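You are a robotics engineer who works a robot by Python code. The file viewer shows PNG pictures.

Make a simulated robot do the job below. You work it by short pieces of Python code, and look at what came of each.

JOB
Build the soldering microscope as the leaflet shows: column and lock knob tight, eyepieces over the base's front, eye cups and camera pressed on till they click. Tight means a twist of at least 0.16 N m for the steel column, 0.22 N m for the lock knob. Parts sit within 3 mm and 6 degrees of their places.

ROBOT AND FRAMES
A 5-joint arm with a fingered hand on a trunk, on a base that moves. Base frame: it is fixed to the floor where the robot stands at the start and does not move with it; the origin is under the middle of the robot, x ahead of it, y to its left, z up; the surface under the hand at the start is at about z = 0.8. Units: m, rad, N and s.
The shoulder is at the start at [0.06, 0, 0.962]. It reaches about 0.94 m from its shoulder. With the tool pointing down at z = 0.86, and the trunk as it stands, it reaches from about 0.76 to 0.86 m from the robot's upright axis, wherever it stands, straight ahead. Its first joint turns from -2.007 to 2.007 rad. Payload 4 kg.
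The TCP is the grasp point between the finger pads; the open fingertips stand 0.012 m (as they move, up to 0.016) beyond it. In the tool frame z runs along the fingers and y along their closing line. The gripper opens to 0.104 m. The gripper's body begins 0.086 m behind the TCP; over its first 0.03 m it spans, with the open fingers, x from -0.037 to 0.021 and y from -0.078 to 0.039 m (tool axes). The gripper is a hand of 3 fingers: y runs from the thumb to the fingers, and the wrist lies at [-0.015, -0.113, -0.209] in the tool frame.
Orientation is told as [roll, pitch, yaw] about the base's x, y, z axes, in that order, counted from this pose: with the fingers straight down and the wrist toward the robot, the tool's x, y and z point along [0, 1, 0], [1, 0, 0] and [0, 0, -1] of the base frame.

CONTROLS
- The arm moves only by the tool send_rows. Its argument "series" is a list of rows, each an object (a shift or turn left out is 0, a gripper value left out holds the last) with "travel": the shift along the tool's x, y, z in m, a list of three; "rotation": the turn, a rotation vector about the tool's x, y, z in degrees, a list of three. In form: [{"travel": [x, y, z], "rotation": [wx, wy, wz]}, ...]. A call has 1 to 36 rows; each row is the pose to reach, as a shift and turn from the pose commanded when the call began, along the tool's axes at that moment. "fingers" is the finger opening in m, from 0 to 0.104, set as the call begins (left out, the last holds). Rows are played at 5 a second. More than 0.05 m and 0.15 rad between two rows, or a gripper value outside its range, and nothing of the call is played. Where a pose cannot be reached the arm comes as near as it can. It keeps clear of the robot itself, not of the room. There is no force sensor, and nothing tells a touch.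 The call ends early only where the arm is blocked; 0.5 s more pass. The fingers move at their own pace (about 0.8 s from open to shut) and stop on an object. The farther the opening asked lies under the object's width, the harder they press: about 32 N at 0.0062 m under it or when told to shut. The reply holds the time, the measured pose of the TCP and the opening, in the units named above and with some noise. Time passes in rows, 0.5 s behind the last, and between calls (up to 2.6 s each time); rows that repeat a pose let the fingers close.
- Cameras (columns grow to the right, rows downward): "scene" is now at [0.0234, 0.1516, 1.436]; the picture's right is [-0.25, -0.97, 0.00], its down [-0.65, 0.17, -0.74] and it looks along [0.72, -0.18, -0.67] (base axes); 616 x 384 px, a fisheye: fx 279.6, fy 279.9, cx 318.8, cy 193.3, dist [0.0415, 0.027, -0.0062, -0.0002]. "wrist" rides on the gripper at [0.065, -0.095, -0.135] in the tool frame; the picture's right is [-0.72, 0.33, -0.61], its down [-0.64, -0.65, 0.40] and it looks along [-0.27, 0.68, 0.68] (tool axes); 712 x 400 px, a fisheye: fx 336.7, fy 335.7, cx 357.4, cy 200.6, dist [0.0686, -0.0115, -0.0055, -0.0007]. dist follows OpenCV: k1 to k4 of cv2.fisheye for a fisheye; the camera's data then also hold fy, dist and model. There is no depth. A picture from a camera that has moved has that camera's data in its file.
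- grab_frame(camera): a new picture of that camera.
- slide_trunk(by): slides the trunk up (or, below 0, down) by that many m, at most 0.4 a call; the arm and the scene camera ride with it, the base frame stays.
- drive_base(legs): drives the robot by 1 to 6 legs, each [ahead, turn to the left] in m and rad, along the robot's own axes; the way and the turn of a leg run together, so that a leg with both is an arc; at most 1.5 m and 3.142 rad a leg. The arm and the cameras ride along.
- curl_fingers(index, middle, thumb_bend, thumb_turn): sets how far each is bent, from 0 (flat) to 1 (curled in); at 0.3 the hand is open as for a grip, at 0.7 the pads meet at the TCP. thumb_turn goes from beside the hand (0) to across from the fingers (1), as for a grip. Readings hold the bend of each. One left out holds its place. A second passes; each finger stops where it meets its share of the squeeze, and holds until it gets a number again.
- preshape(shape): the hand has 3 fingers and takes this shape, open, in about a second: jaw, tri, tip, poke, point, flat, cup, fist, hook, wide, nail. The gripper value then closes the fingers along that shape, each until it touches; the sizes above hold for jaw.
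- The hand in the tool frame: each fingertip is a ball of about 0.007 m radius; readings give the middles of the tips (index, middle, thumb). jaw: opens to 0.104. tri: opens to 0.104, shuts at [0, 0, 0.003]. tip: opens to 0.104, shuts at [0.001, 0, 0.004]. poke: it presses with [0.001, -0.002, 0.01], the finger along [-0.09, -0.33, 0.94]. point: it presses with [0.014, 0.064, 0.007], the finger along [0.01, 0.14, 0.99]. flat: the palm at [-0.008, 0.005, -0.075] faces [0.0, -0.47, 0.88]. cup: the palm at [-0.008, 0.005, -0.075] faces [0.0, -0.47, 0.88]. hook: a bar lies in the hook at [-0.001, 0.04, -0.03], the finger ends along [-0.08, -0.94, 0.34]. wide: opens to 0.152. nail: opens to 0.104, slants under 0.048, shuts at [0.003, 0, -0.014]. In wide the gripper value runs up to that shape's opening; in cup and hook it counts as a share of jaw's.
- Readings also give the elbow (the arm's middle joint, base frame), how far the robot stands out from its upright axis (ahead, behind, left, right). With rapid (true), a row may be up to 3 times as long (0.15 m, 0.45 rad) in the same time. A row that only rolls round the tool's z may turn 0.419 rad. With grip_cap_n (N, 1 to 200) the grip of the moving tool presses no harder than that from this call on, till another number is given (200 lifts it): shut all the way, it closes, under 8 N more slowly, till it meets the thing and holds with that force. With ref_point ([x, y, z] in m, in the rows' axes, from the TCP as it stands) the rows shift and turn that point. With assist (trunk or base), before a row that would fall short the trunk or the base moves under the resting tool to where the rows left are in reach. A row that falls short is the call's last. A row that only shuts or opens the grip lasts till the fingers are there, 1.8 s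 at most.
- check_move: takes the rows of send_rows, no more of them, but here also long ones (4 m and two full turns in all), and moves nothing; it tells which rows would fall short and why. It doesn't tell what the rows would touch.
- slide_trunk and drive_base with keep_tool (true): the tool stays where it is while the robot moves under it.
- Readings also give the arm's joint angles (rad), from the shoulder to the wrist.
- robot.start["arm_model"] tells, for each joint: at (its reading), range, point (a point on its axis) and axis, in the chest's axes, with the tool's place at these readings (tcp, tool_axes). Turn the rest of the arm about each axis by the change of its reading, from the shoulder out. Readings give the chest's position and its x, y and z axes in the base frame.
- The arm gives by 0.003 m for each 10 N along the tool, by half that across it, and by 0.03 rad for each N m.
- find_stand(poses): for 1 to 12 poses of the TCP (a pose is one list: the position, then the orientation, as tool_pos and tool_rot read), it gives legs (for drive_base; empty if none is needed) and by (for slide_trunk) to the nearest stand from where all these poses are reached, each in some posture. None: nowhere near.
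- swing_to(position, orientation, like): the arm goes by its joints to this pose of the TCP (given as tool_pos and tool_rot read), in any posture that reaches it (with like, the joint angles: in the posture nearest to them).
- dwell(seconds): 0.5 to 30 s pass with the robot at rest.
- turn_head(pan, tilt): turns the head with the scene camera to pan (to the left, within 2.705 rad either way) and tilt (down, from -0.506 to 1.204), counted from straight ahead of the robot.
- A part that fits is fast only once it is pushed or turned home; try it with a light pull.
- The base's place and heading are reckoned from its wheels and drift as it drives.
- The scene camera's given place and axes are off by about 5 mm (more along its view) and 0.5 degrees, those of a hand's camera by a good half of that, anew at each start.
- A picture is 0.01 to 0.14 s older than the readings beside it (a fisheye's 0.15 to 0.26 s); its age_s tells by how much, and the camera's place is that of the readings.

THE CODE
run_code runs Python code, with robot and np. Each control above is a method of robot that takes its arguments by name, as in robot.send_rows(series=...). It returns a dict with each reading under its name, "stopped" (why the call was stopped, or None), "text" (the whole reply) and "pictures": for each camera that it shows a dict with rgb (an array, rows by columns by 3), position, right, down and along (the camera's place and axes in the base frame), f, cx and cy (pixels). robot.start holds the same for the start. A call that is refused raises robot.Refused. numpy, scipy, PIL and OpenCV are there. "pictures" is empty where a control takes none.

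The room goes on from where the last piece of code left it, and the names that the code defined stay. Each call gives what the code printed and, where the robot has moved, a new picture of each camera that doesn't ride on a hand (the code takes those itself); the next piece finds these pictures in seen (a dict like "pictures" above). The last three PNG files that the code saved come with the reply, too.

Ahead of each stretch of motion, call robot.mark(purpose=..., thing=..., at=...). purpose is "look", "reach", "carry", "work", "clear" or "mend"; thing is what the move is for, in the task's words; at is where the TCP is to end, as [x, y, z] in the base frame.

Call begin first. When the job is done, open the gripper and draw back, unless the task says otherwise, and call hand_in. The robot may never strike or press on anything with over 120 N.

Request:
begin()

```text
The code runs in /workdir/runs/start0.
t: 0.0
tool_pos: [0.5759, -0.3507, 1.0191]
tool_rot: [-0.009, 0.001, -0.604]
opening: 0.1036
shape: jaw
bend: [0.3, 0.3, 0.3, 0.97]
fingertips: [[0.0059, 0.0577, 0.003], [-0.0108, 0.0595, 0.0043], [0.0001, -0.0589, 0.0022]]
joint angles: [0.618, 0.363, 0.0, 1.417, 0.0, 0.716, -0.016]
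elbow: [0.1883, -0.0896, 1.2685]
trunk travel left (down, up): [-0.475, 0.515]
robot x, y, heading: [0.0016, -0.0012, -0.001]
stands out: [0.639, 0.286, 0.326, 0.409]
chest position: [-0.0004, -0.0004, 0.9613]
chest axes: [[1.0, 0.0, 0.0], [0.0, 1.0, 0.0], [0.0, 0.0, 1.0]]
head pan, tilt: [-0.25, 0.738]
at 0 s; pictures: scene
```

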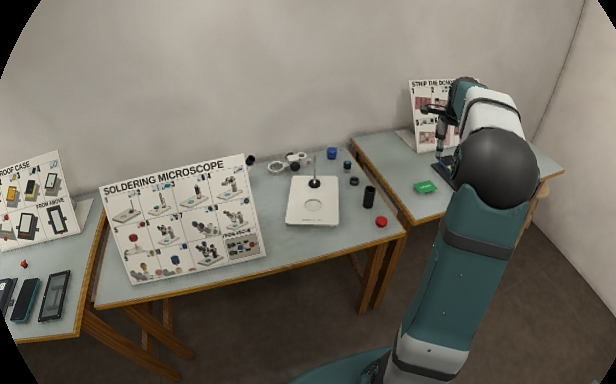

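```python
import json, cv2
from PIL import Image
print(robot.start.keys())
for k,v in robot.start.items():
    if k not in('pictures','text'): print(k, v)
p=robot.start['pictures']
for k in p: print(k,{a:b for a,b in p[k].items() if a!='rgb'})
r=robot.grab_frame(camera='scene')
print(r['text'])
s=r['pictures']['scene']
Image.fromarray(s['rgb']).resize((1848,1152),Image.LANCZOS).save('s0.png')
r=robot.grab_frame(camera='wrist')
w=r['pictures']['wrist']
print({a:b for a,b in w.items() if a!='rgb'})
Image.fromarray(w['rgb']).resize((1424,800),Image.LANCZOS).save('w0.png')
```

```text
dict_keys(['stopped', 'text', 't', 'tool_pos', 'tool_rot', 'opening', 'shape', 'bend', 'fingertips', 'joint angles', 'elbow', 'trunk travel left (down, up)', 'robot x, y, heading', 'stands out', 'chest position', 'chest axes', 'head pan, tilt', 'pictures', 'arm_model'])
stopped None
t 0.0
tool_pos [0.5759, -0.3507, 1.0191]
tool_rot [-0.009, 0.001, -0.604]
opening 0.1036
shape jaw
bend [0.3, 0.3, 0.3, 0.97]
fingertips [[0.0059, 0.0577, 0.003], [-0.0108, 0.0595, 0.0043], [0.0001, -0.0589, 0.0022]]
joint angles [0.618, 0.363, 0.0, 1.417, 0.0, 0.716, -0.016]
elbow [0.1883, -0.0896, 1.2685]
trunk travel left (down, up) [-0.475, 0.515]
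robot x, y, heading [0.0016, -0.0012, -0.001]
stands out [0.639, 0.286, 0.326, 0.409]
chest position [-0.0004, -0.0004, 0.9613]
chest axes [[1.0, 0.0, 0.0], [0.0, 1.0, 0.0], [0.0, 0.0, 1.0]]
head pan, tilt [-0.25, 0.738]
arm_model {'at': [0.61854, 0.36303, 0.0, 1.41703, 0.0, 0.71558, -0.01518], 'range': [[-1.95477, 1.95477], [-0.31416, 2.70526], [0.0, 0.0], [0.03491, 2.56563], [0.0, 0.0], [-2.00713, 2.00713], [-3.00197, 3.00197]], 'point': [[0.06, 0.0, -0.0999], [0.06, 0.0, 0.0001], [0.0894, -0.021, 0.0952], [0.1866, -0.0901, 0.304], [0.2834, -0.159, 0.317], [0.4756, -0.2958, 0.2669], [0.5099, -0.3202, 0.211]], 'axis': [[0.0, 0.0, -1.0], [0.5799, 0.8147, 0.0], [0.0, 0.0, 0.0], [0.5799, 0.8147, 0.0], [0.0, 0.0, 0.0], [0.5799, 0.8147, 0.0], [0.4904, -0.349, -0.7986]], 'slides': [False, False, False, False, False, False, False], 'tcp': [0.5763, -0.3497, 0.0576], 'tool_axes': [[0.57, 0.8216, -0.0091], [0.8217, -0.57, 0.0], [-0.0052, -0.0075, -1.0]]}
scene {'position': array([0.0234, 0.1516, 1.436 ]), 'right': array([-0.2471, -0.969 ,  0.    ]), 'down': array([-0.6515,  0.1661, -0.7402]), 'along': array([ 0.7172, -0.1829, -0.6724]), 'f': 279.6, 'cx': 318.8, 'cy': 193.3, 'fy': 279.9, 'dist': array([ 0.0415,  0.027 , -0.0062, -0.0002]), 'model': 'fisheye', 'age_s': 0.212}
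wrist {'position': array([ 0.5354, -0.242 ,  1.1538]), 'right': array([-0.1395, -0.7722,  0.62  ]), 'down': array([-0.9032, -0.1573, -0.3992]), 'along': array([ 0.4058, -0.6157, -0.6755]), 'f': 336.7, 'cx': 357.4, 'cy': 200.6, 'fy': 335.7, 'dist': array([ 0.0686, -0.0115, -0.0055, -0.0007]), 'model': 'fisheye', 'age_s': 0.239}
taken
{'position': array([ 0.5354, -0.242 ,  1.1538]), 'right': array([-0.1395, -0.7722,  0.62  ]), 'down': array([-0.9032, -0.1573, -0.3992]), 'along': array([ 0.4058, -0.6157, -0.6755]), 'f': 336.7, 'cx': 357.4, 'cy': 200.6, 'fy': 335.7, 'dist': array([ 0.0686, -0.0115, -0.0055, -0.0007]), 'model': 'fisheye', 'age_s': 0.239}
at 0 s; pictures: s0.png, w0.png
```

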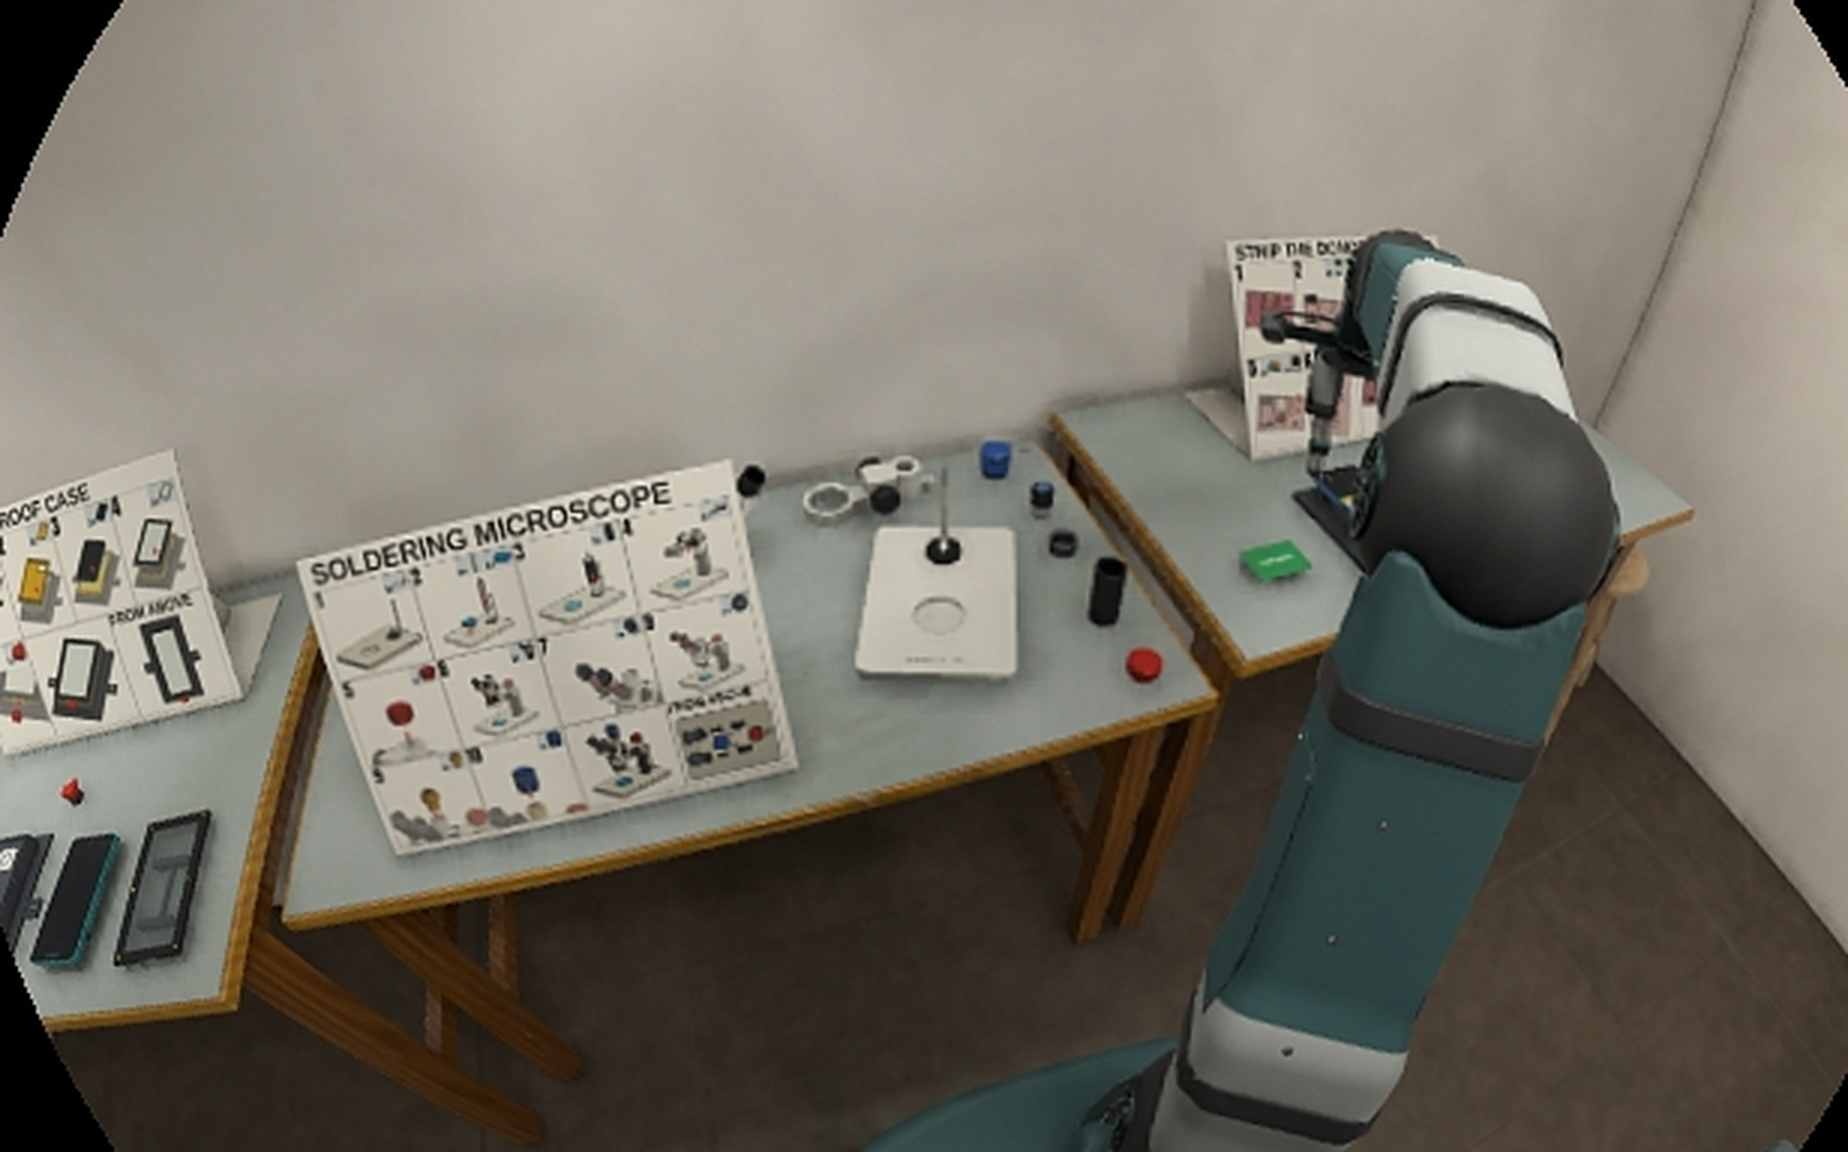

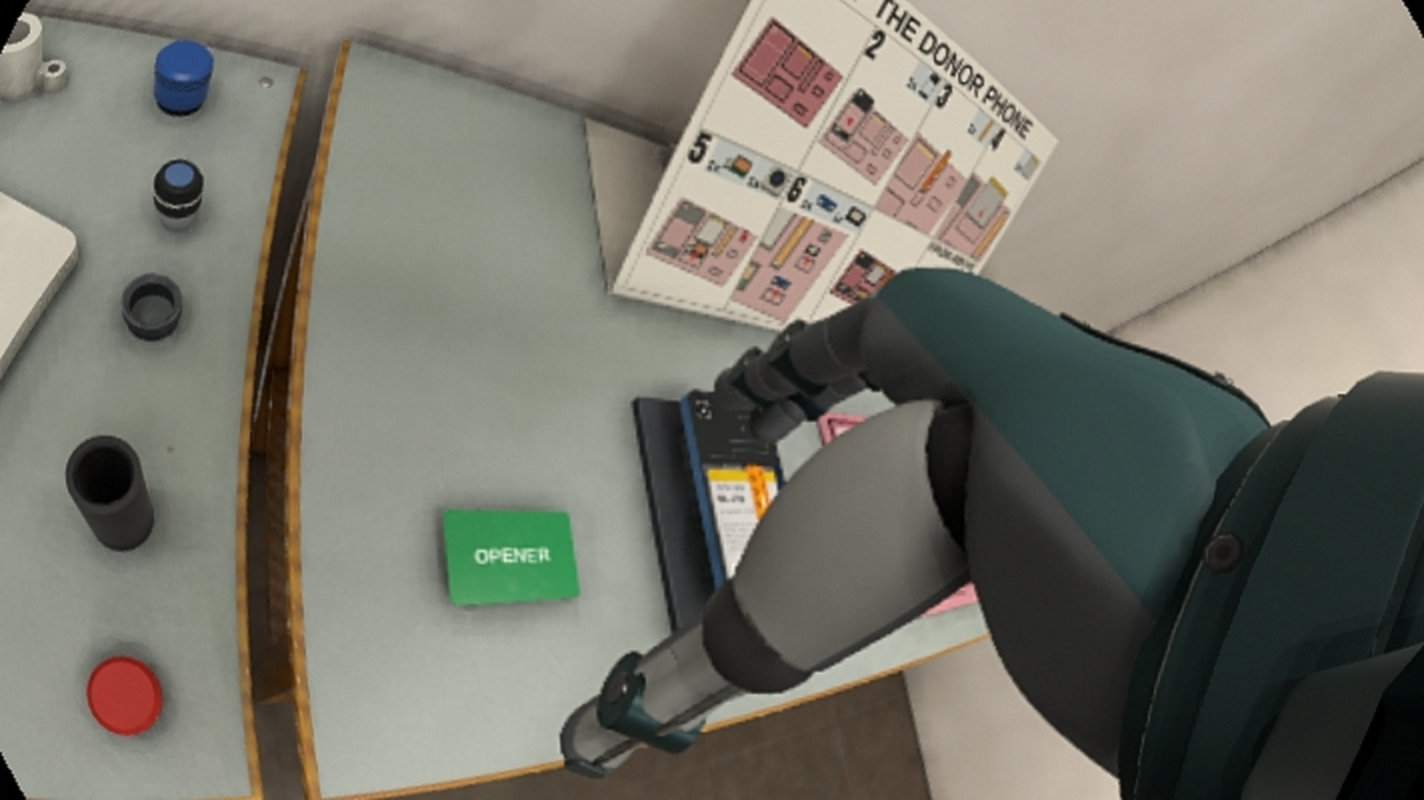

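```python
from scipy.spatial.transform import Rotation as Rot
np.set_printoptions(precision=4,suppress=True,linewidth=160)
def grab(cam,n=1):
    ps=[robot.grab_frame(camera=cam)['pictures'][cam] for i in range(n)]
    p=dict(ps[-1]); p['rgb']=np.mean([q['rgb'].astype(float) for q in ps],0).round().astype(np.uint8)
    for k in('position','right','down','along'): p[k]=np.mean([q[k] for q in ps],0)
    return p
def camR(p): return np.array([p['right'],p['down'],p['along']]).T
def proj(p,X):
    X=np.atleast_2d(np.array(X,float)); c=(X-p['position'])@camR(p)
    r=np.hypot(c[:,0],c[:,1]); th=np.arctan2(r,c[:,2]); k=p['dist']
    td=th*(1+k[0]*th**2+k[1]*th**4+k[2]*th**6+k[3]*th**8)
    s=td/np.maximum(r,1e-12)
    return np.stack([p['f']*c[:,0]*s+p['cx'],p['fy']*c[:,1]*s+p['cy']],1)
def ray(p,u,v):
    x=(u-p['cx'])/p['f']; y=(v-p['cy'])/p['fy']; td=np.hypot(x,y); th=td; k=p['dist']
    for i in range(20):
        th=th-(th*(1+k[0]*th**2+k[1]*th**4+k[2]*th**6+k[3]*th**8)-td)/(1+3*k[0]*th**2+5*k[1]*th**4+7*k[2]*th**6+9*k[3]*th**8)
    d=np.array([np.sin(th)*x/max(td,1e-12),np.sin(th)*y/max(td,1e-12),np.cos(th)])
    d=camR(p)@d
    return d/np.linalg.norm(d)
def onz(p,u,v,z):
    d=ray(p,u,v); return p['position']+d*(z-p['position'][2])/d[2]
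def tri(obs):
    A=np.zeros((3,3));b=np.zeros(3)
    for p,u,v in obs:
        d=ray(p,u,v);M=np.eye(3)-np.outer(d,d);A+=M;b+=M@p['position']
    X=np.linalg.solve(A,b)
    return X,[ (proj(p,X)[0]-[u,v]).round(1) for p,u,v in obs]
def crop(p,x0,y0,x1,y1,s,name,grid=0,gam=1.0):
    im=p['rgb'][y0:y1,x0:x1]
    if gam!=1: im=(255*(im/255.)**gam).astype(np.uint8)
    im=cv2.resize(im,None,fx=s,fy=s,interpolation=cv2.INTER_LANCZOS4)
    if grid:
        for x in range((x0+grid-1)//grid*grid,x1,grid):
            X=int((x-x0+.5)*s); cv2.line(im,(X,0),(X,12),(255,255,0),1); cv2.putText(im,str(x),(X+2,24),0,.45,(255,255,0),1)
        for y in range((y0+grid-1)//grid*grid,y1,grid):
            Y=int((y-y0+.5)*s); cv2.line(im,(0,Y),(12,Y),(255,255,0),1); cv2.putText(im,str(y),(14,Y+4),0,.45,(255,255,0),1)
    if name: Image.fromarray(im).save(name)
    return im
S0=grab('scene',12); W0=grab('wrist',8)
crop(S0,90,140,280,295,9,'a.png')
crop(S0,235,135,415,245,9,'b.png',10)
for nm,(a,b) in dict(knob=((381,221),(62,347.5)),tube=((369.3,189.5),(52,236)),cup=((354,180),(76,150)),cam=((331.5,150),(92,30)),ep=((347,162),(89.5,88))).items():
    print(nm,tri([(S0,*a),(W0,*b)]))
```

```text
knob (array([ 0.5436, -0.1888,  0.7808]), [array([0.9, 0.4]), array([-2.4, -2.4])])
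tube (array([ 0.6353, -0.178 ,  0.8367]), [array([1.1, 0.8]), array([-2.8, -4.3])])
cup (array([ 0.7554, -0.1722,  0.7808]), [array([0.9, 0.9]), array([-1.4, -3.7])])
cam (array([ 0.9341, -0.1369,  0.8004]), [array([0.6, 1.4]), array([ 0.1, -4.5])])
ep (array([ 0.8267, -0.1681,  0.8098]), [array([1.1, 1.6]), array([-1.1, -5.9])])
at 0 s; pictures: a.png, b.png
```

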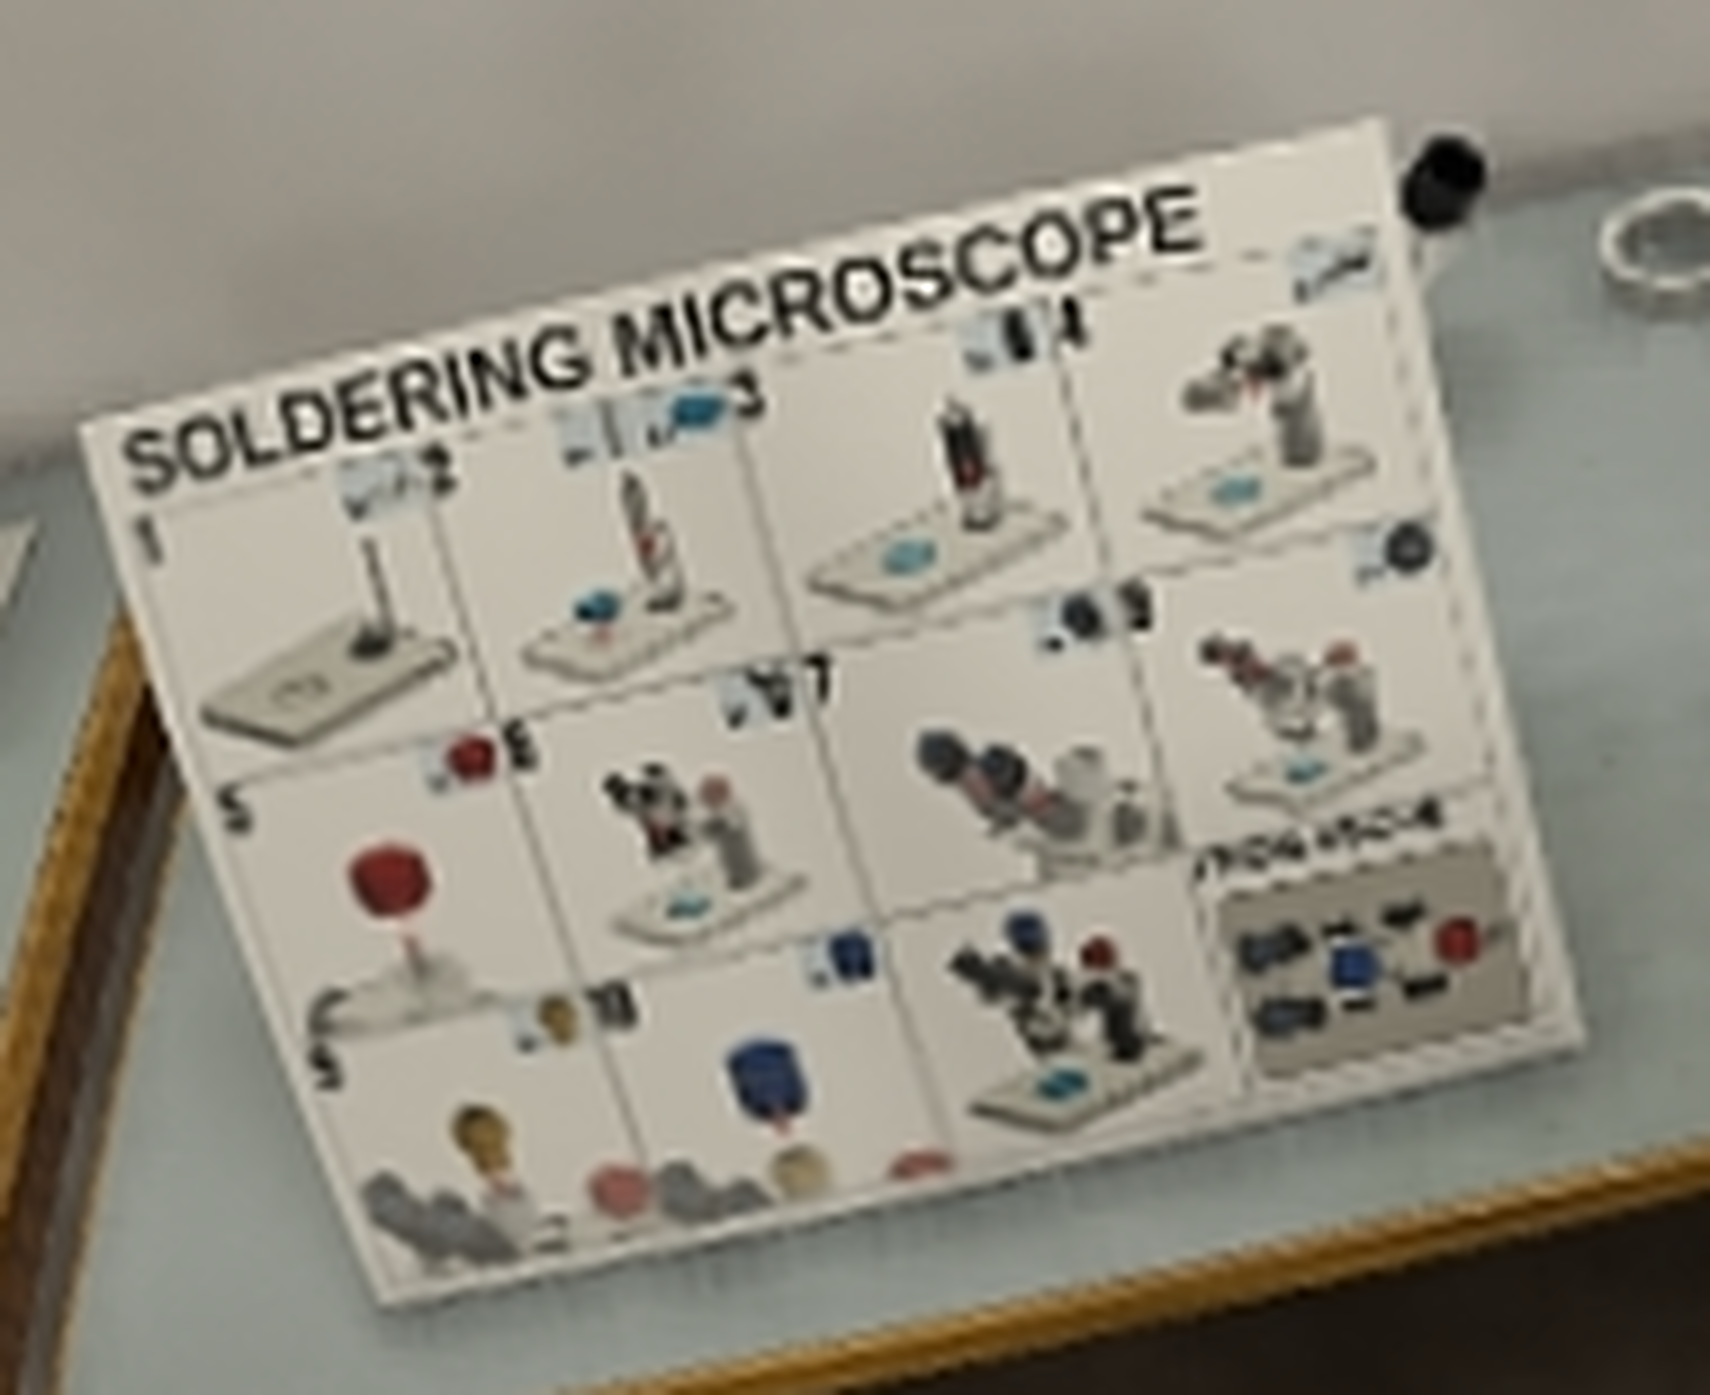

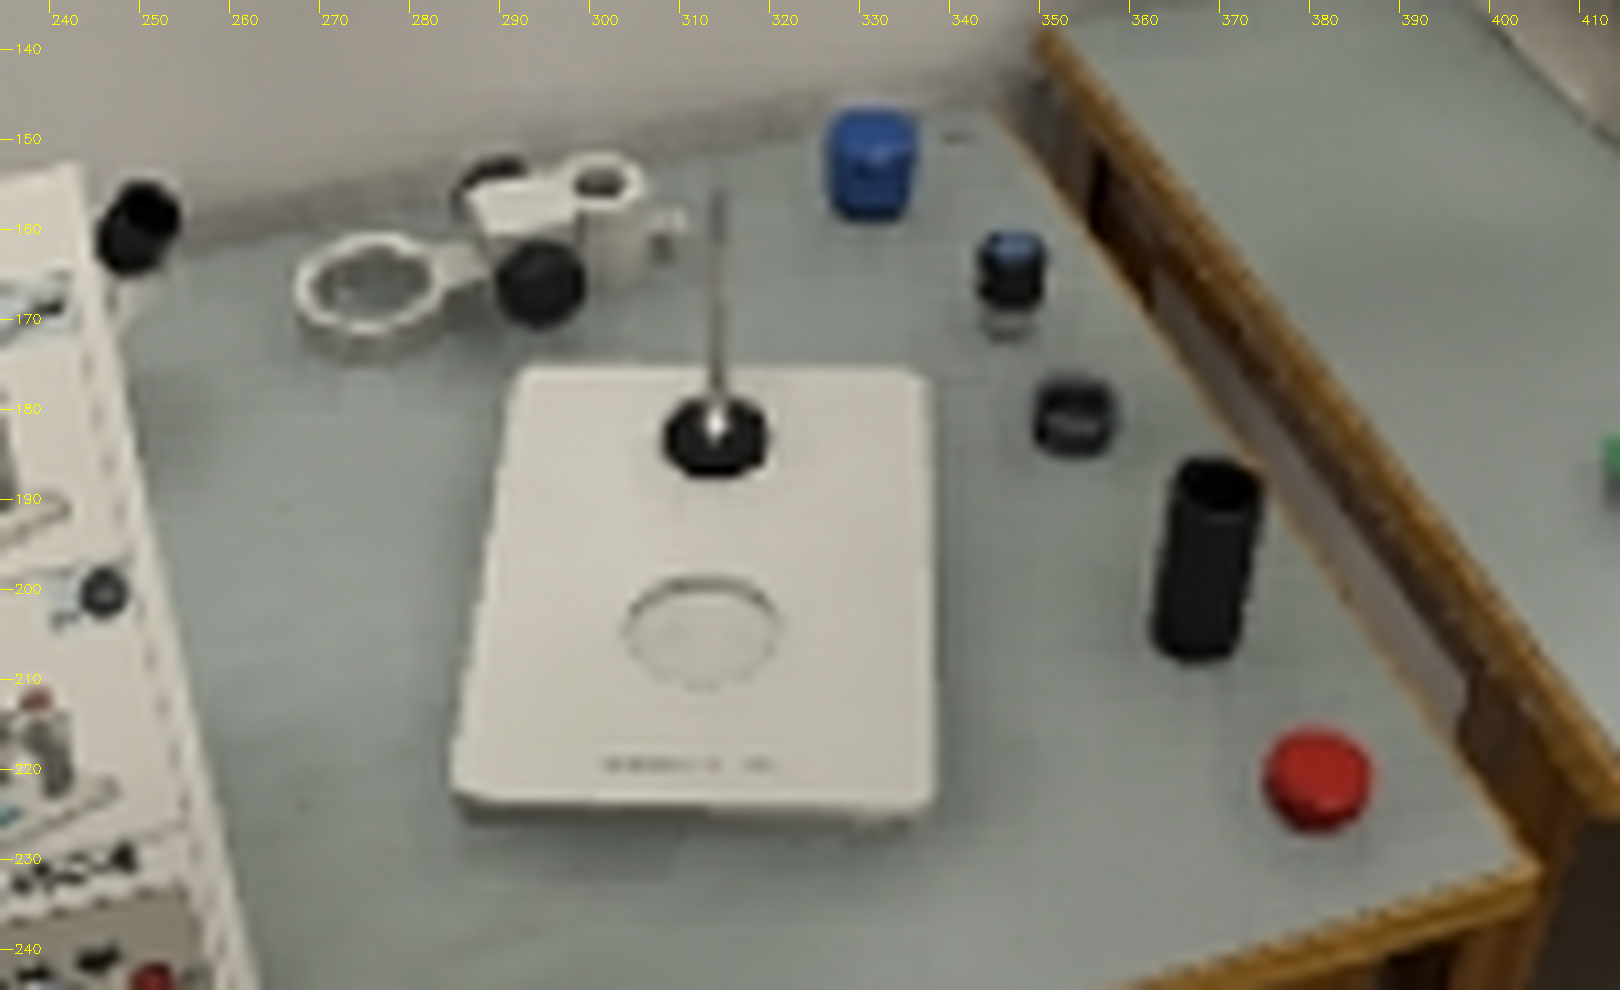

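```python
import time
print(tri([(S0,340.8,149.8),(W0,132.5,41)]), tri([(S0,344.5,146),(W0,152,34.5)]))
for z in (0.75,0.77):
  print('z',z)
  for nm,uv in dict(tFR=(405,231),tBR=(344.5,146),tFL=(95,305),lfBL=(132,284.5),lfBR=(266,256),bFL=(285,223),bFR=(338,224),bBL=(292,175),bBR=(337.5,175.5),rod=(314,184),ring=(275.5,168),arm=(301,165),tube=(367.5,205)).items():
    print(nm,onz(S0,*uv,z))
AM=robot.start['arm_model']
R0=np.array([[0,1,0],[1,0,0],[0,0,-1.]]).T
def rpy2R(r): return Rot.from_euler('xyz',r).as_matrix()@R0
def R2rpy(R): return Rot.from_matrix(R@R0.T).as_euler('xyz')
JI=[0,1,3,5,6]
JP=np.array(AM['point']);JA=np.array(AM['axis']);JQ=np.array(AM['at']);JR=np.array(AM['range'])
TA=np.array(AM['tool_axes']).T; U,_,Vt=np.linalg.svd(TA); TA=U@Vt
def fkc(q):
    # chest frame; q has 7 entries
    R=np.eye(3);t=np.zeros(3);pts=[]
    for i in JI:
        a=JA[i]/np.linalg.norm(JA[i]);Ri=Rot.from_rotvec(a*(q[i]-JQ[i])).as_matrix()
        pts.append(R@JP[i]+t)
        t=R@(JP[i]-Ri@JP[i])+t; R=R@Ri
    return R@np.array(AM['tcp'])+t,R@TA,pts
q0=np.zeros(7); print(fkc(q0))
print('roll axis in tool',TA.T@JA[6], 'point',TA.T@(JP[6]-AM['tcp']),'wrist',TA.T@(JP[5]-AM['tcp']))
print(robot.start['text'])
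print([m for m in dir(robot) if not m.startswith('_')])
```

```text
(array([ 0.9753, -0.1929,  0.7649]), [array([0.8, 1.6]), array([-0.1, -5. ])]) (array([ 1.0037, -0.2188,  0.7635]), [array([0.7, 1.5]), array([ 0.1, -4.3])])
z 0.75
tFR [ 0.5079 -0.263   0.75  ]
tBR [ 1.0356 -0.227   0.75  ]
tFL [0.4377 0.7409 0.75  ]
lfBL [0.4965 0.6166 0.75  ]
lfBR [0.5245 0.1866 0.75  ]
bFL [0.6419 0.1086 0.75  ]
bFR [ 0.5951 -0.059   0.75  ]
bBL [0.8853 0.041  0.75  ]
bBR [ 0.8377 -0.132   0.75  ]
rod [ 0.8103 -0.0303  0.75  ]
ring [0.948  0.0988 0.75  ]
arm [ 0.9413 -0.0067  0.75  ]
tube [ 0.6535 -0.186   0.75  ]
z 0.77
tFR [ 0.4938 -0.2509  0.77  ]
tBR [ 1.0061 -0.216   0.77  ]
tFL [0.4256 0.7237 0.77  ]
lfBL [0.4827 0.603  0.77  ]
lfBR [0.5099 0.1855 0.77  ]
bFL [0.6239 0.1099 0.77  ]
bFR [ 0.5784 -0.0528  0.77  ]
bBL [0.8601 0.0442 0.77  ]
bBR [ 0.814  -0.1237  0.77  ]
rod [ 0.7874 -0.025   0.77  ]
ring [0.9211 0.1003 0.77  ]
arm [ 0.9145 -0.0021  0.77  ]
tube [ 0.6351 -0.1761  0.77  ]
(array([0.0952, 0.015 , 0.9294]), array([[ 0.    , -0.7986,  0.6019],
       [ 1.    ,  0.    , -0.    ],
       [-0.    ,  0.6019,  0.7986]]), [array([ 0.06  ,  0.    , -0.0999]), array([0.06  , 0.    , 0.0001]), array([0.0973, 0.    , 0.3394]), array([0.0599, 0.    , 0.6941]), array([0.06 , 0.   , 0.764])])
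roll axis in tool [0.0001 0.6019 0.7986] point [-0.015  -0.0714 -0.1533] wrist [-0.015  -0.1135 -0.2092]
t: 0.0
tool_pos: [0.5759, -0.3507, 1.0191]
tool_rot: [-0.009, 0.001, -0.604]
opening: 0.1036
shape: jaw
bend: [0.3, 0.3, 0.3, 0.97]
fingertips: [[0.0059, 0.0577, 0.003], [-0.0108, 0.0595, 0.0043], [0.0001, -0.0589, 0.0022]]
joint angles: [0.618, 0.363, 0.0, 1.417, 0.0, 0.716, -0.016]
elbow: [0.1883, -0.0896, 1.2685]
trunk travel left (down, up): [-0.475, 0.515]
robot x, y, heading: [0.0016, -0.0012, -0.001]
stands out: [0.639, 0.286, 0.326, 0.409]
chest position: [-0.0004, -0.0004, 0.9613]
chest axes: [[1.0, 0.0, 0.0], [0.0, 1.0, 0.0], [0.0, 0.0, 1.0]]
head pan, tilt: [-0.25, 0.738]
['Refused', 'start']
at 0 s; pictures: none, as the robot has not moved
```

```python
from scipy.optimize import least_squares, minimize
ZT=0.765
BL=onz(S0,132.3,284.8,ZT);BR=onz(S0,266,256.3,ZT)
e=(BR-BL)/np.linalg.norm(BR-BL); n=np.array([-e[1],e[0],0])
def lf(x):
    up=n*np.cos(x[0])+np.array([0,0,np.sin(x[0])])
    return BL+up*x[1],BR+up*x[1]
f=least_squares(lambda x:(proj(S0,lf(x))-[[98.3,186.7],[243.7,152.8]]).ravel(),[1,.3])
TL,TR=lf(f.x);print(f.x,f.fun,BL,BR,TL,TR)
LF=np.array([BL,BR,TR,TL])
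# wrist camera in the tool frame
Rt=rpy2R(robot.start['tool_rot']);pt=np.array(robot.start['tool_pos'])
WCp=Rt.T@(W0['position']-pt);WCR=Rt.T@camR(W0);print(WCp,WCR)
def wcam(p,R):
    c=dict(W0);M=R@WCR;c.update(position=p+R@WCp,right=M[:,0],down=M[:,1],along=M[:,2]);return c
mask=np.ones((400,712),np.uint8)
cv2.fillPoly(mask,[np.array([[278,375],[300,335],[350,300],[368,260],[355,190],[395,160],[445,132],[490,132],[560,162],[640,195],[712,185],[712,400],[278,400]])],0)
dist=cv2.distanceTransform(np.pad(mask,1),cv2.DIST_L2,3)[1:-1,1:-1]
G=np.array([BL+(BR-BL)*a+(TL-BL)*b for a in np.linspace(.03,.97,9) for b in np.linspace(.02,.88,6)])
nl=np.cross(BR-BL,TL-BL);nl/=np.linalg.norm(nl);print(nl)
def score(q,dz):
    p,R,pts=fkc(q);p=p+[0,0,.9613+dz];c=wcam(p,R)
    uv=proj(c,G);ok=(uv[:,0]>2)&(uv[:,0]<709)&(uv[:,1]>2)&(uv[:,1]<397)
    ok[ok]&=dist[uv[ok,1].astype(int),uv[ok,0].astype(int)]>2
    v=c['position']-G;d=np.linalg.norm(v,axis=1);res=337/d*np.sqrt(np.clip(v@nl/d,0,1))/1000
    clr=min(((x-BL)@nl) for x in [p+R@[0,.07,.01],p+R@[0,-.07,.01],c['position']])
    return (np.log(1+res*3)*ok).mean()+2*ok.mean()-(10 if clr<.06 or p[2]<.86 else 0),ok.mean(),res[ok].mean() if ok.any() else 0,clr,p,R
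rng=np.random.default_rng(0);best=[]
for i in range(12000):
    q=np.array([rng.uniform(-1.3,0),rng.uniform(-.3,1.2),0,rng.uniform(.8,2.55),0,rng.uniform(-1.5,1.5),rng.uniform(-3,3)])
    dz=rng.choice([0,.1,.2])
    s=score(q,dz);best.append((s[0],q,dz,s[1:5]))
best.sort(key=lambda a:-a[0])
for b in best[:15]:print(b)
```

```text
[1.0633 0.3029] [-0.078  -0.3106 -0.2392  0.3645] [0.485  0.6051 0.765 ] [0.5125 0.1859 0.765 ] [0.6319 0.6148 1.0297] [0.6594 0.1956 1.0297]
[ 0.0653 -0.0952 -0.1352] [[-0.7204 -0.6388 -0.2702]
 [ 0.3231 -0.6537  0.6844]
 [-0.6139  0.4056  0.6773]]
[-0.8721 -0.0572  0.486 ]
(np.float64(3.0864350925938355), array([-0.856 , -0.0291,  0.    ,  2.4259,  0.    , -0.2389, -1.8892]), np.float64(0.1), (np.float64(0.9629629629629629), np.float64(0.7904052155783093), np.float64(0.20014679988322778), array([0.4097, 0.3447, 1.0331])))
(np.float64(3.063042587339723), array([-0.8523, -0.0554,  0.    ,  2.4763,  0.    ,  0.0095, -2.7661]), np.float64(0.1), (np.float64(0.9629629629629629), np.float64(0.7655950358115358), np.float64(0.20167410342664027), array([0.3797, 0.3248, 0.9999])))
(np.float64(3.060946681955719), array([-0.576 , -0.0134,  0.    ,  2.2069,  0.    ,  0.6437,  1.2565]), np.float64(0.2), (np.float64(1.0), np.float64(0.6369284928069909), np.float64(0.20343308094714854), array([0.3884, 0.2588, 1.1011])))
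(np.float64(3.0607737821575247), array([-0.872 ,  0.1785,  0.    ,  1.2309,  0.    ,  1.1378, -1.4704]), np.float64(0.0), (np.float64(1.0), np.float64(0.6343574918422057), np.float64(0.23508053049502387), array([0.4443, 0.4053, 1.1772])))
(np.float64(3.059138720674149), array([-0.6157,  0.1729,  0.    ,  1.9871,  0.    ,  0.8787,  2.2718]), np.float64(0.2), (np.float64(1.0), np.float64(0.6417623519960693), np.float64(0.19974791674395087), array([0.4329, 0.285 , 1.0926])))
(np.float64(3.036269453670009), array([-0.8519, -0.235 ,  0.    ,  2.4257,  0.    ,  0.0144, -1.4685]), np.float64(0.2), (np.float64(1.0), np.float64(0.6105128619918708), np.float64(0.29434084953377687), array([0.3791, 0.3138, 1.17  ])))
(np.float64(3.027607058096291), array([-0.3077, -0.2038,  0.    ,  2.4797,  0.    ,  0.03  ,  0.1545]), np.float64(0.2), (np.float64(1.0), np.float64(0.604779816734633), np.float64(0.16909085993888912), array([0.4494, 0.145 , 1.1178])))
(np.float64(3.0224998878800764), array([-0.7389,  0.1268,  0.    ,  1.3825,  0.    ,  1.3768,  2.938 ]), np.float64(0.0), (np.float64(1.0), np.float64(0.6037152770704451), np.float64(0.20874336633696905), array([0.455 , 0.3496, 1.1341])))
(np.float64(3.01834333679653), array([-0.4137, -0.0478,  0.    ,  1.6937,  0.    ,  0.7175,  0.2634]), np.float64(0.0), (np.float64(0.9814814814814815), np.float64(0.6534629832397513), np.float64(0.096620792007999), array([0.5278, 0.2312, 1.124 ])))
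(np.float64(3.008455698334517), array([-0.7549,  0.2475,  0.    ,  1.7317,  0.    ,  0.5464, -1.6944]), np.float64(0.2), (np.float64(0.9814814814814815), np.float64(0.6422921218879577), np.float64(0.17863710799180763), array([0.5128, 0.3754, 1.1765])))
(np.float64(3.0041300559819253), array([-0.8594, -0.0022,  0.    ,  1.7305,  0.    ,  1.0176, -2.8076]), np.float64(0.1), (np.float64(1.0), np.float64(0.582904676988589), np.float64(0.2652469431138324), array([0.4122, 0.3692, 1.1759])))
(np.float64(3.002922729385592), array([-0.6092, -0.0879,  0.    ,  2.1343,  0.    ,  0.834 ,  1.4072]), np.float64(0.2), (np.float64(1.0), np.float64(0.5810592463276626), np.float64(0.24196908435735523), array([0.3744, 0.2648, 1.1485])))
(np.float64(2.998473547669224), array([-0.7689,  0.1405,  0.    ,  2.1824,  0.    ,  0.324 , -2.8774]), np.float64(0.2), (np.float64(0.9629629629629629), np.float64(0.6947779023250659), np.float64(0.19611047070959914), array([0.441 , 0.3357, 1.0842])))
(np.float64(2.997159532181714), array([-0.4073, -0.2238,  0.    ,  2.0205,  0.    ,  0.5729,  0.3502]), np.float64(0.1), (np.float64(1.0), np.float64(0.5758428333514185), np.float64(0.1682520258592386), array([0.4713, 0.206 , 1.1693])))
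(np.float64(2.994164980428867), array([-0.9359,  0.2675,  0.    ,  1.0169,  0.    ,  1.4968, -2.5038]), np.float64(0.0), (np.float64(1.0), np.float64(0.5728066127672387), np.float64(0.26179423018509557), array([0.4166, 0.4284, 1.2014])))
at 0 s; pictures: none, as the robot has not moved
```

```python
class St: pass
S=St()
def upd(r):
    S.r=r;S.p=np.array(r['tool_pos']);S.R=rpy2R(r['tool_rot']);S.q=np.array(r['joint angles'])
    S.cp=np.array(r['chest position']);S.xyh=np.array(r['robot x, y, heading'])
    S.cR=Rot.from_euler('z',S.xyh[2]).as_matrix()
upd(robot.start)
def fk(q,cp=None,cR=None):
    cp=S.cp if cp is None else cp; cR=S.cR if cR is None else cR
    p,R,_=fkc(q);return cp+cR@p,cR@R
def q7(x): q=np.zeros(7);q[JI]=x;return q
def ik(p,a,d,q=None,ref=(0,0,0),cp=None,cR=None):
    # tool point ref at p, tool axis a along d
    q=S.q if q is None else q;a=np.array(a,float);a/=np.linalg.norm(a);d=np.array(d,float);d/=np.linalg.norm(d);ref=np.array(ref,float)
    def res(x):
        P,R=fk(q7(x),cp,cR);return np.r_[P+R@ref-p,.3*(R@a-d),1e-4*(x-q[JI])]
    f=least_squares(res,np.clip(q[JI],JR[JI,0]+1e-3,JR[JI,1]-1e-3),bounds=(JR[JI,0],JR[JI,1]))
    return q7(f.x),np.abs(f.fun[:6]).max()
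S.Cp,S.CR=fk(JQ)
def rows_of(poses):
    return [dict(travel=(S.CR.T@(p-S.Cp)).round(5).tolist(),rotation=Rot.from_matrix(S.CR.T@R).as_rotvec(degrees=True).round(3).tolist()) for p,R in poses]
def show(r):
    print('t',r['t'],'stop',r['stopped'],'pos',r['tool_pos'],'rpy',r['tool_rot'],'open',r['opening'],'bend',r['bend'],'q',r['joint angles'],'chest',r['chest position'],'xyh',r['robot x, y, heading'])
def send(poses,fingers=None,**kw):
    rows=rows_of(poses)
    if fingers is not None: kw['fingers']=float(fingers)
    r=robot.send_rows(series=rows,**kw);upd(r);S.Cp,S.CR=poses[-1]
    show(r);print('  err mm',((S.p-S.Cp)*1000).round(1),'deg',Rot.from_matrix(S.R@S.CR.T).as_rotvec(degrees=True).round(2))
    if r['stopped']: print(r['text'])
    return r
def jpath(qs,dp=.04,da=.12):
    # smooth joint path through the waypoints, eased at both ends
    from scipy.interpolate import PchipInterpolator
    qs=np.array(qs);P=[fk(q) for q in qs]
    L=[0]
    for a,b in zip(qs[:-1],qs[1:]):
        F=[fk(a+(b-a)*s) for s in np.linspace(0,1,8)]
        L.append(L[-1]+1e-6+sum(max(np.linalg.norm(u[0]-v[0])/dp,Rot.from_matrix(u[1].T@v[1]).magnitude()/da) for u,v in zip(F[:-1],F[1:])))
    f=PchipInterpolator(L,qs);ss=np.linspace(0,L[-1],200);F=[fk(f(s)) for s in ss]
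    c=np.r_[0,np.cumsum([1e-9+max(np.linalg.norm(u[0]-v[0])/dp,Rot.from_matrix(u[1].T@v[1]).magnitude()/da) for u,v in zip(F[:-1],F[1:])])]
    n=int(np.ceil(c[-1]+1));w=np.ones(n);
    if n>2:w[0]=w[-1]=.5
    t=np.cumsum(w)/w.sum()*c[-1]
    return [fk(f(np.interp(x,c,ss))) for x in t]
qs=S.q.copy()
def obj(x):
    q=q7(x);s=score(q,0)
    return -s[0]+.05*np.abs(q-qs)[[3,5,6]].sum()+max(0,.09-s[3])*20
bb=[]
for i in range(2500):
    x=np.array([-.41,-.05,1.69,.72,.26])+rng.normal(size=5)*[.1,.1,.15,.2,.3];bb.append((obj(x),x))
bb.sort(key=lambda a:a[0])
for b in bb[:5]:print(b,score(q7(b[1]),0)[:5])
qL=q7(bb[0][1]);pL,RL=fk(qL);print(proj(wcam(pL,RL),LF))
qM,e_=ik([.60,-.10,1.06],[0,0,1],[0,0,-1]);print(qM,e_)
P=jpath([S.q,qM,qL]);print(len(P));print(np.array([p for p,R in P]))
print(robot.check_move(series=rows_of(P))['text'])
```

```text
(np.float64(-3.0651865244199525), array([-0.5178, -0.0994,  1.7857,  0.5309, -0.6352])) (np.float64(3.123838894931194), np.float64(1.0), np.float64(0.7018052841038643), np.float64(0.12666966912214084), array([0.521 , 0.2524, 1.1274]))
(np.float64(-3.0649432468741082), array([-0.4976,  0.0014,  1.5916,  0.651 , -0.4203])) (np.float64(3.0971404297538694), np.float64(1.0), np.float64(0.6745901419603076), np.float64(0.1105399501666249), array([0.5466, 0.2635, 1.1534]))
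(np.float64(-3.064775816503298), array([-0.3956, -0.0589,  1.7155,  0.6222, -0.0952])) (np.float64(3.088352152138997), np.float64(1.0), np.float64(0.6672170427820419), np.float64(0.09345902222300319), array([0.5436, 0.2145, 1.1283]))
(np.float64(-3.0633920450445937), array([-0.387 , -0.1559,  1.9149,  0.5695,  0.2219])) (np.float64(3.107511517557069), np.float64(1.0), np.float64(0.6860634372959721), np.float64(0.102431317853284), array([0.5046, 0.2054, 1.0884]))
(np.float64(-3.0611497268191132), array([-0.5273,  0.0304,  1.582 ,  0.8016, -0.7401])) (np.float64(3.1098886758980444), np.float64(1.0), np.float64(0.6879756810084096), np.float64(0.11601717761616125), array([0.527 , 0.2573, 1.1222]))
[[116.0006  29.8252]
 [ 54.4425 330.604 ]
 [315.6113 347.2089]
 [314.6666  15.6307]]
[ 0.2085  0.1269  0.      1.6165  0.      0.7524 -0.    ] 1.182933195842395e-08
19
[[ 0.58   -0.3314  1.0224]
 [ 0.5875 -0.2932  1.0294]
 [ 0.5932 -0.2547  1.0362]
 [ 0.5972 -0.2159  1.0427]
 [ 0.5995 -0.1769  1.0489]
 [ 0.6004 -0.1378  1.0547]
 [ 0.6    -0.0987  1.0602]
 [ 0.5978 -0.0595  1.0655]
 [ 0.5937 -0.0206  1.0711]
 [ 0.5879  0.018   1.0769]
 [ 0.5812  0.0532  1.0826]
 [ 0.574   0.0847  1.0881]
 [ 0.5666  0.1137  1.0935]
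 [ 0.5589  0.1409  1.099 ]
 [ 0.5511  0.1667  1.1048]
 [ 0.5429  0.1916  1.1108]
 [ 0.5344  0.2159  1.1171]
 [ 0.5255  0.2397  1.1239]
 [ 0.5208  0.2515  1.1274]]
every row is in reach
fingertips at the last pose, as now bent (base frame): [[0.548, 0.304, 1.131], [0.561, 0.296, 1.139], [0.491, 0.203, 1.117]]
at 0 s; pictures: scene
```

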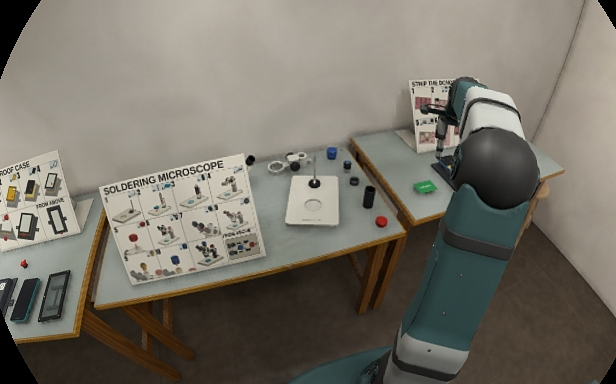

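```python
import pickle
PIC={}
def snap(name,n=6,scene=True):
    robot.grab_frame(camera='wrist')
    w=grab('wrist',n);w['tp']=S.p.copy();w['tR']=S.R.copy();w['xyh']=S.xyh.copy();w['q']=S.q.copy();w['Cp']=S.Cp.copy();w['CR']=S.CR.copy();PIC['w'+name]=w
    if scene:
        s=grab('scene',n);s['xyh']=S.xyh.copy();s['tp']=S.p.copy();s['tR']=S.R.copy();PIC['s'+name]=s
    crop(w,0,0,712,400,2.5,'w.png',50)
    return w
W0['tp']=pt;W0['tR']=Rt;W0['xyh']=S.xyh.copy();PIC['w0']=W0;PIC['s0']=S0
robot.mark(purpose='look',thing='leaflet',at=pL.tolist())
P=jpath([S.q,qM]);send(P)
w=snap('1')
print(fk(S.q)[0]-S.p)
```

```text
t 2.0 stop None pos [0.6011, -0.0998, 1.0602] rpy [0.001, -0.002, -0.211] open 0.1036 bend [0.3, 0.3, 0.3, 0.97] q [0.211, 0.126, 0.0, 1.62, 0.0, 0.747, 0.002] chest [-0.0004, -0.0003, 0.9613] xyh [0.0016, -0.0012, -0.001]
  err mm [1.1 0.2 0.2] deg [ 0.03 -0.12 -0.08]
[-0.0011 -0.0014 -0.0008]
at 2 s; pictures: scene, w.png
```

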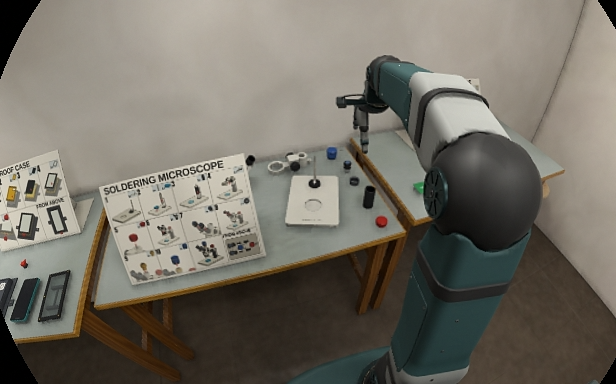

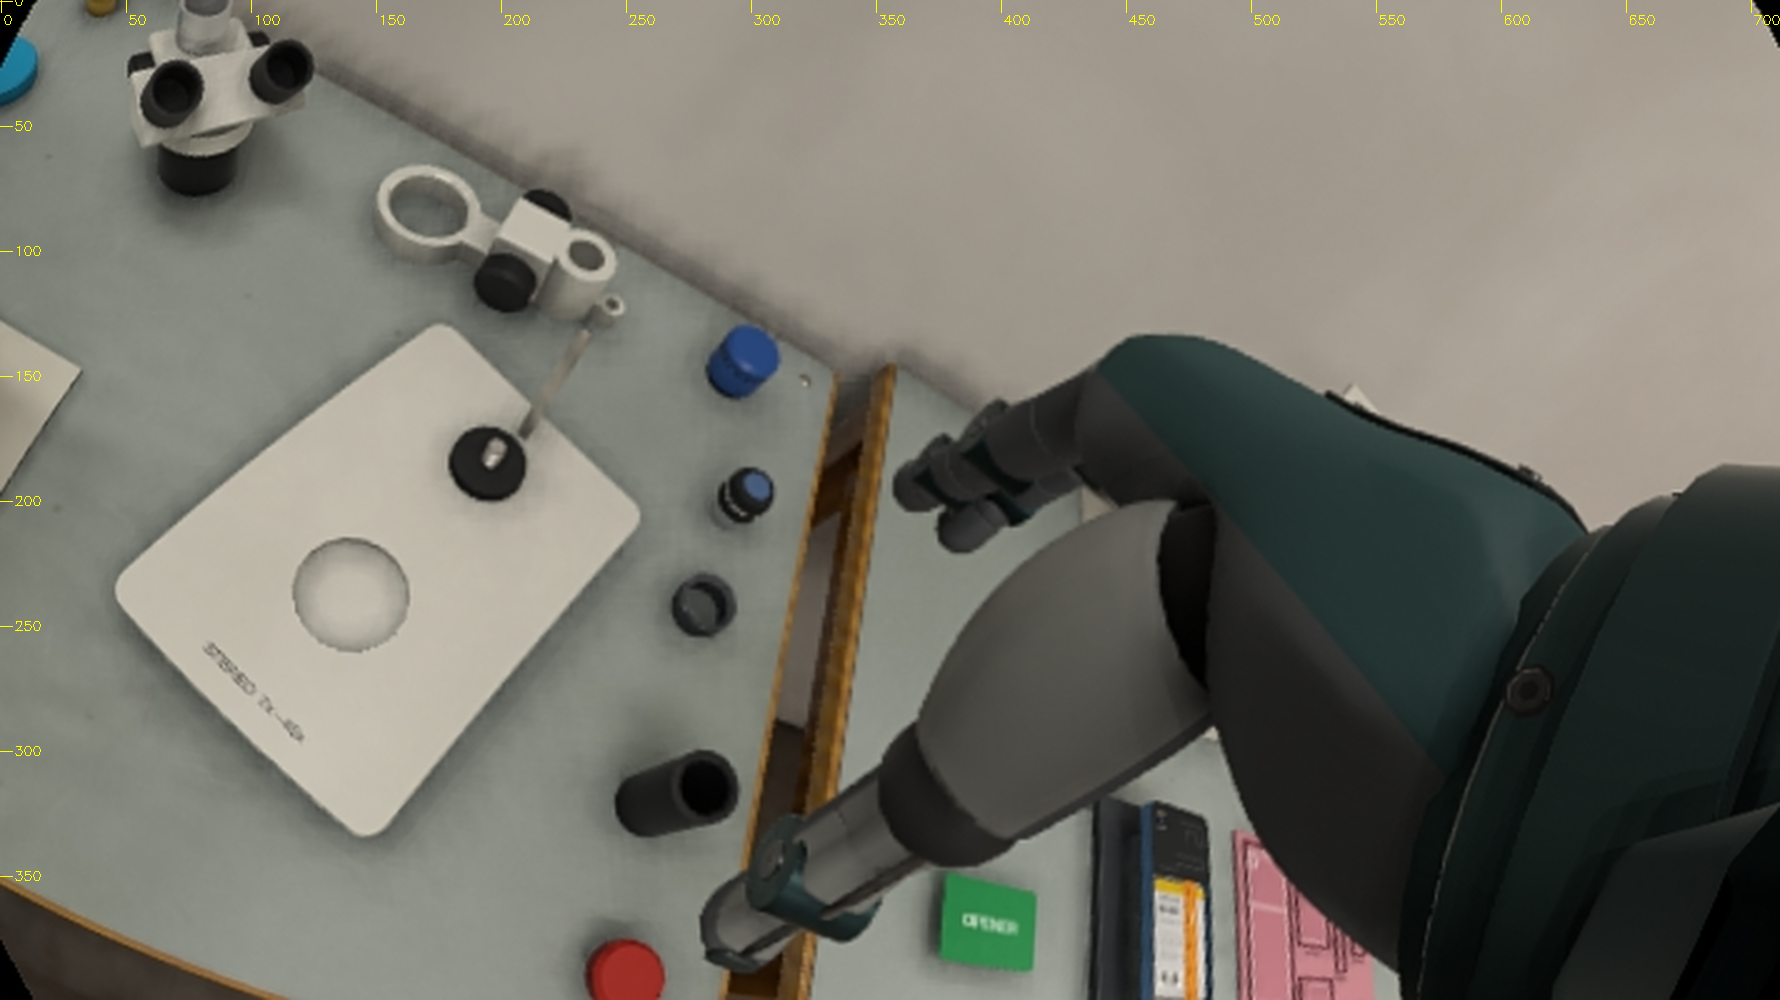

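```python
qN,e_=ik([.655,.10,1.11],[0,0,1],[.15,.02,-1]);print(qN,e_)
c=wcam(*fk(qN));print(proj(c,[[.8,.25,.77],[.95,.25,.77],[.8,.5,.77],[.95,.5,.77],[.95,.7,.77]]))
for r7 in (-.2,-.35,-.5):
    q=qN.copy();q[6]=r7;c=wcam(*fk(q));print(r7,fk(q)[0],proj(c,[[.8,.25,.77],[.95,.25,.77],[.8,.5,.77],[.95,.5,.77],[.95,.7,.77]]).ravel())
qN[6]=-.4
send(jpath([S.q,qN]));w=snap('2')
```

```text
[-0.1433  0.1992  0.      1.4394  0.      0.7069 -0.0024] 8.19241907645818e-09
[[168.6253 217.402 ]
 [227.9614 174.0973]
 [ 75.9975 105.0968]
 [143.9945  80.7119]
 [ 94.3292  20.2716]]
-0.2 [0.6545 0.0926 1.1084] [166.5787 188.9926 233.1048 160.2886  99.7958  60.5619 170.3448  52.821  134.7048 -15.5393]
-0.35 [0.6548 0.0869 1.1079] [169.0962 167.3802 238.824  150.68   123.9458  31.1267 193.7424  35.9567 169.4952 -36.0312]
-0.5 [0.6557 0.0813 1.108 ] [175.0843 146.4222 245.9425 142.0956 152.3783   6.4164 219.2492  23.2348 206.5684 -50.308 ]
t 4.0 stop None pos [0.6544, 0.0848, 1.1101] rpy [-0.288, -0.102, 0.464] open 0.1036 bend [0.3, 0.3, 0.3, 0.97] q [-0.143, 0.199, 0.0, 1.436, 0.0, 0.714, -0.405] chest [-0.0004, -0.0002, 0.9613] xyh [0.0016, -0.0012, -0.001]
  err mm [-0.6 -0.2  2.3] deg [-0.3   0.03  0.19]
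at 4 s; pictures: scene, w.png
```

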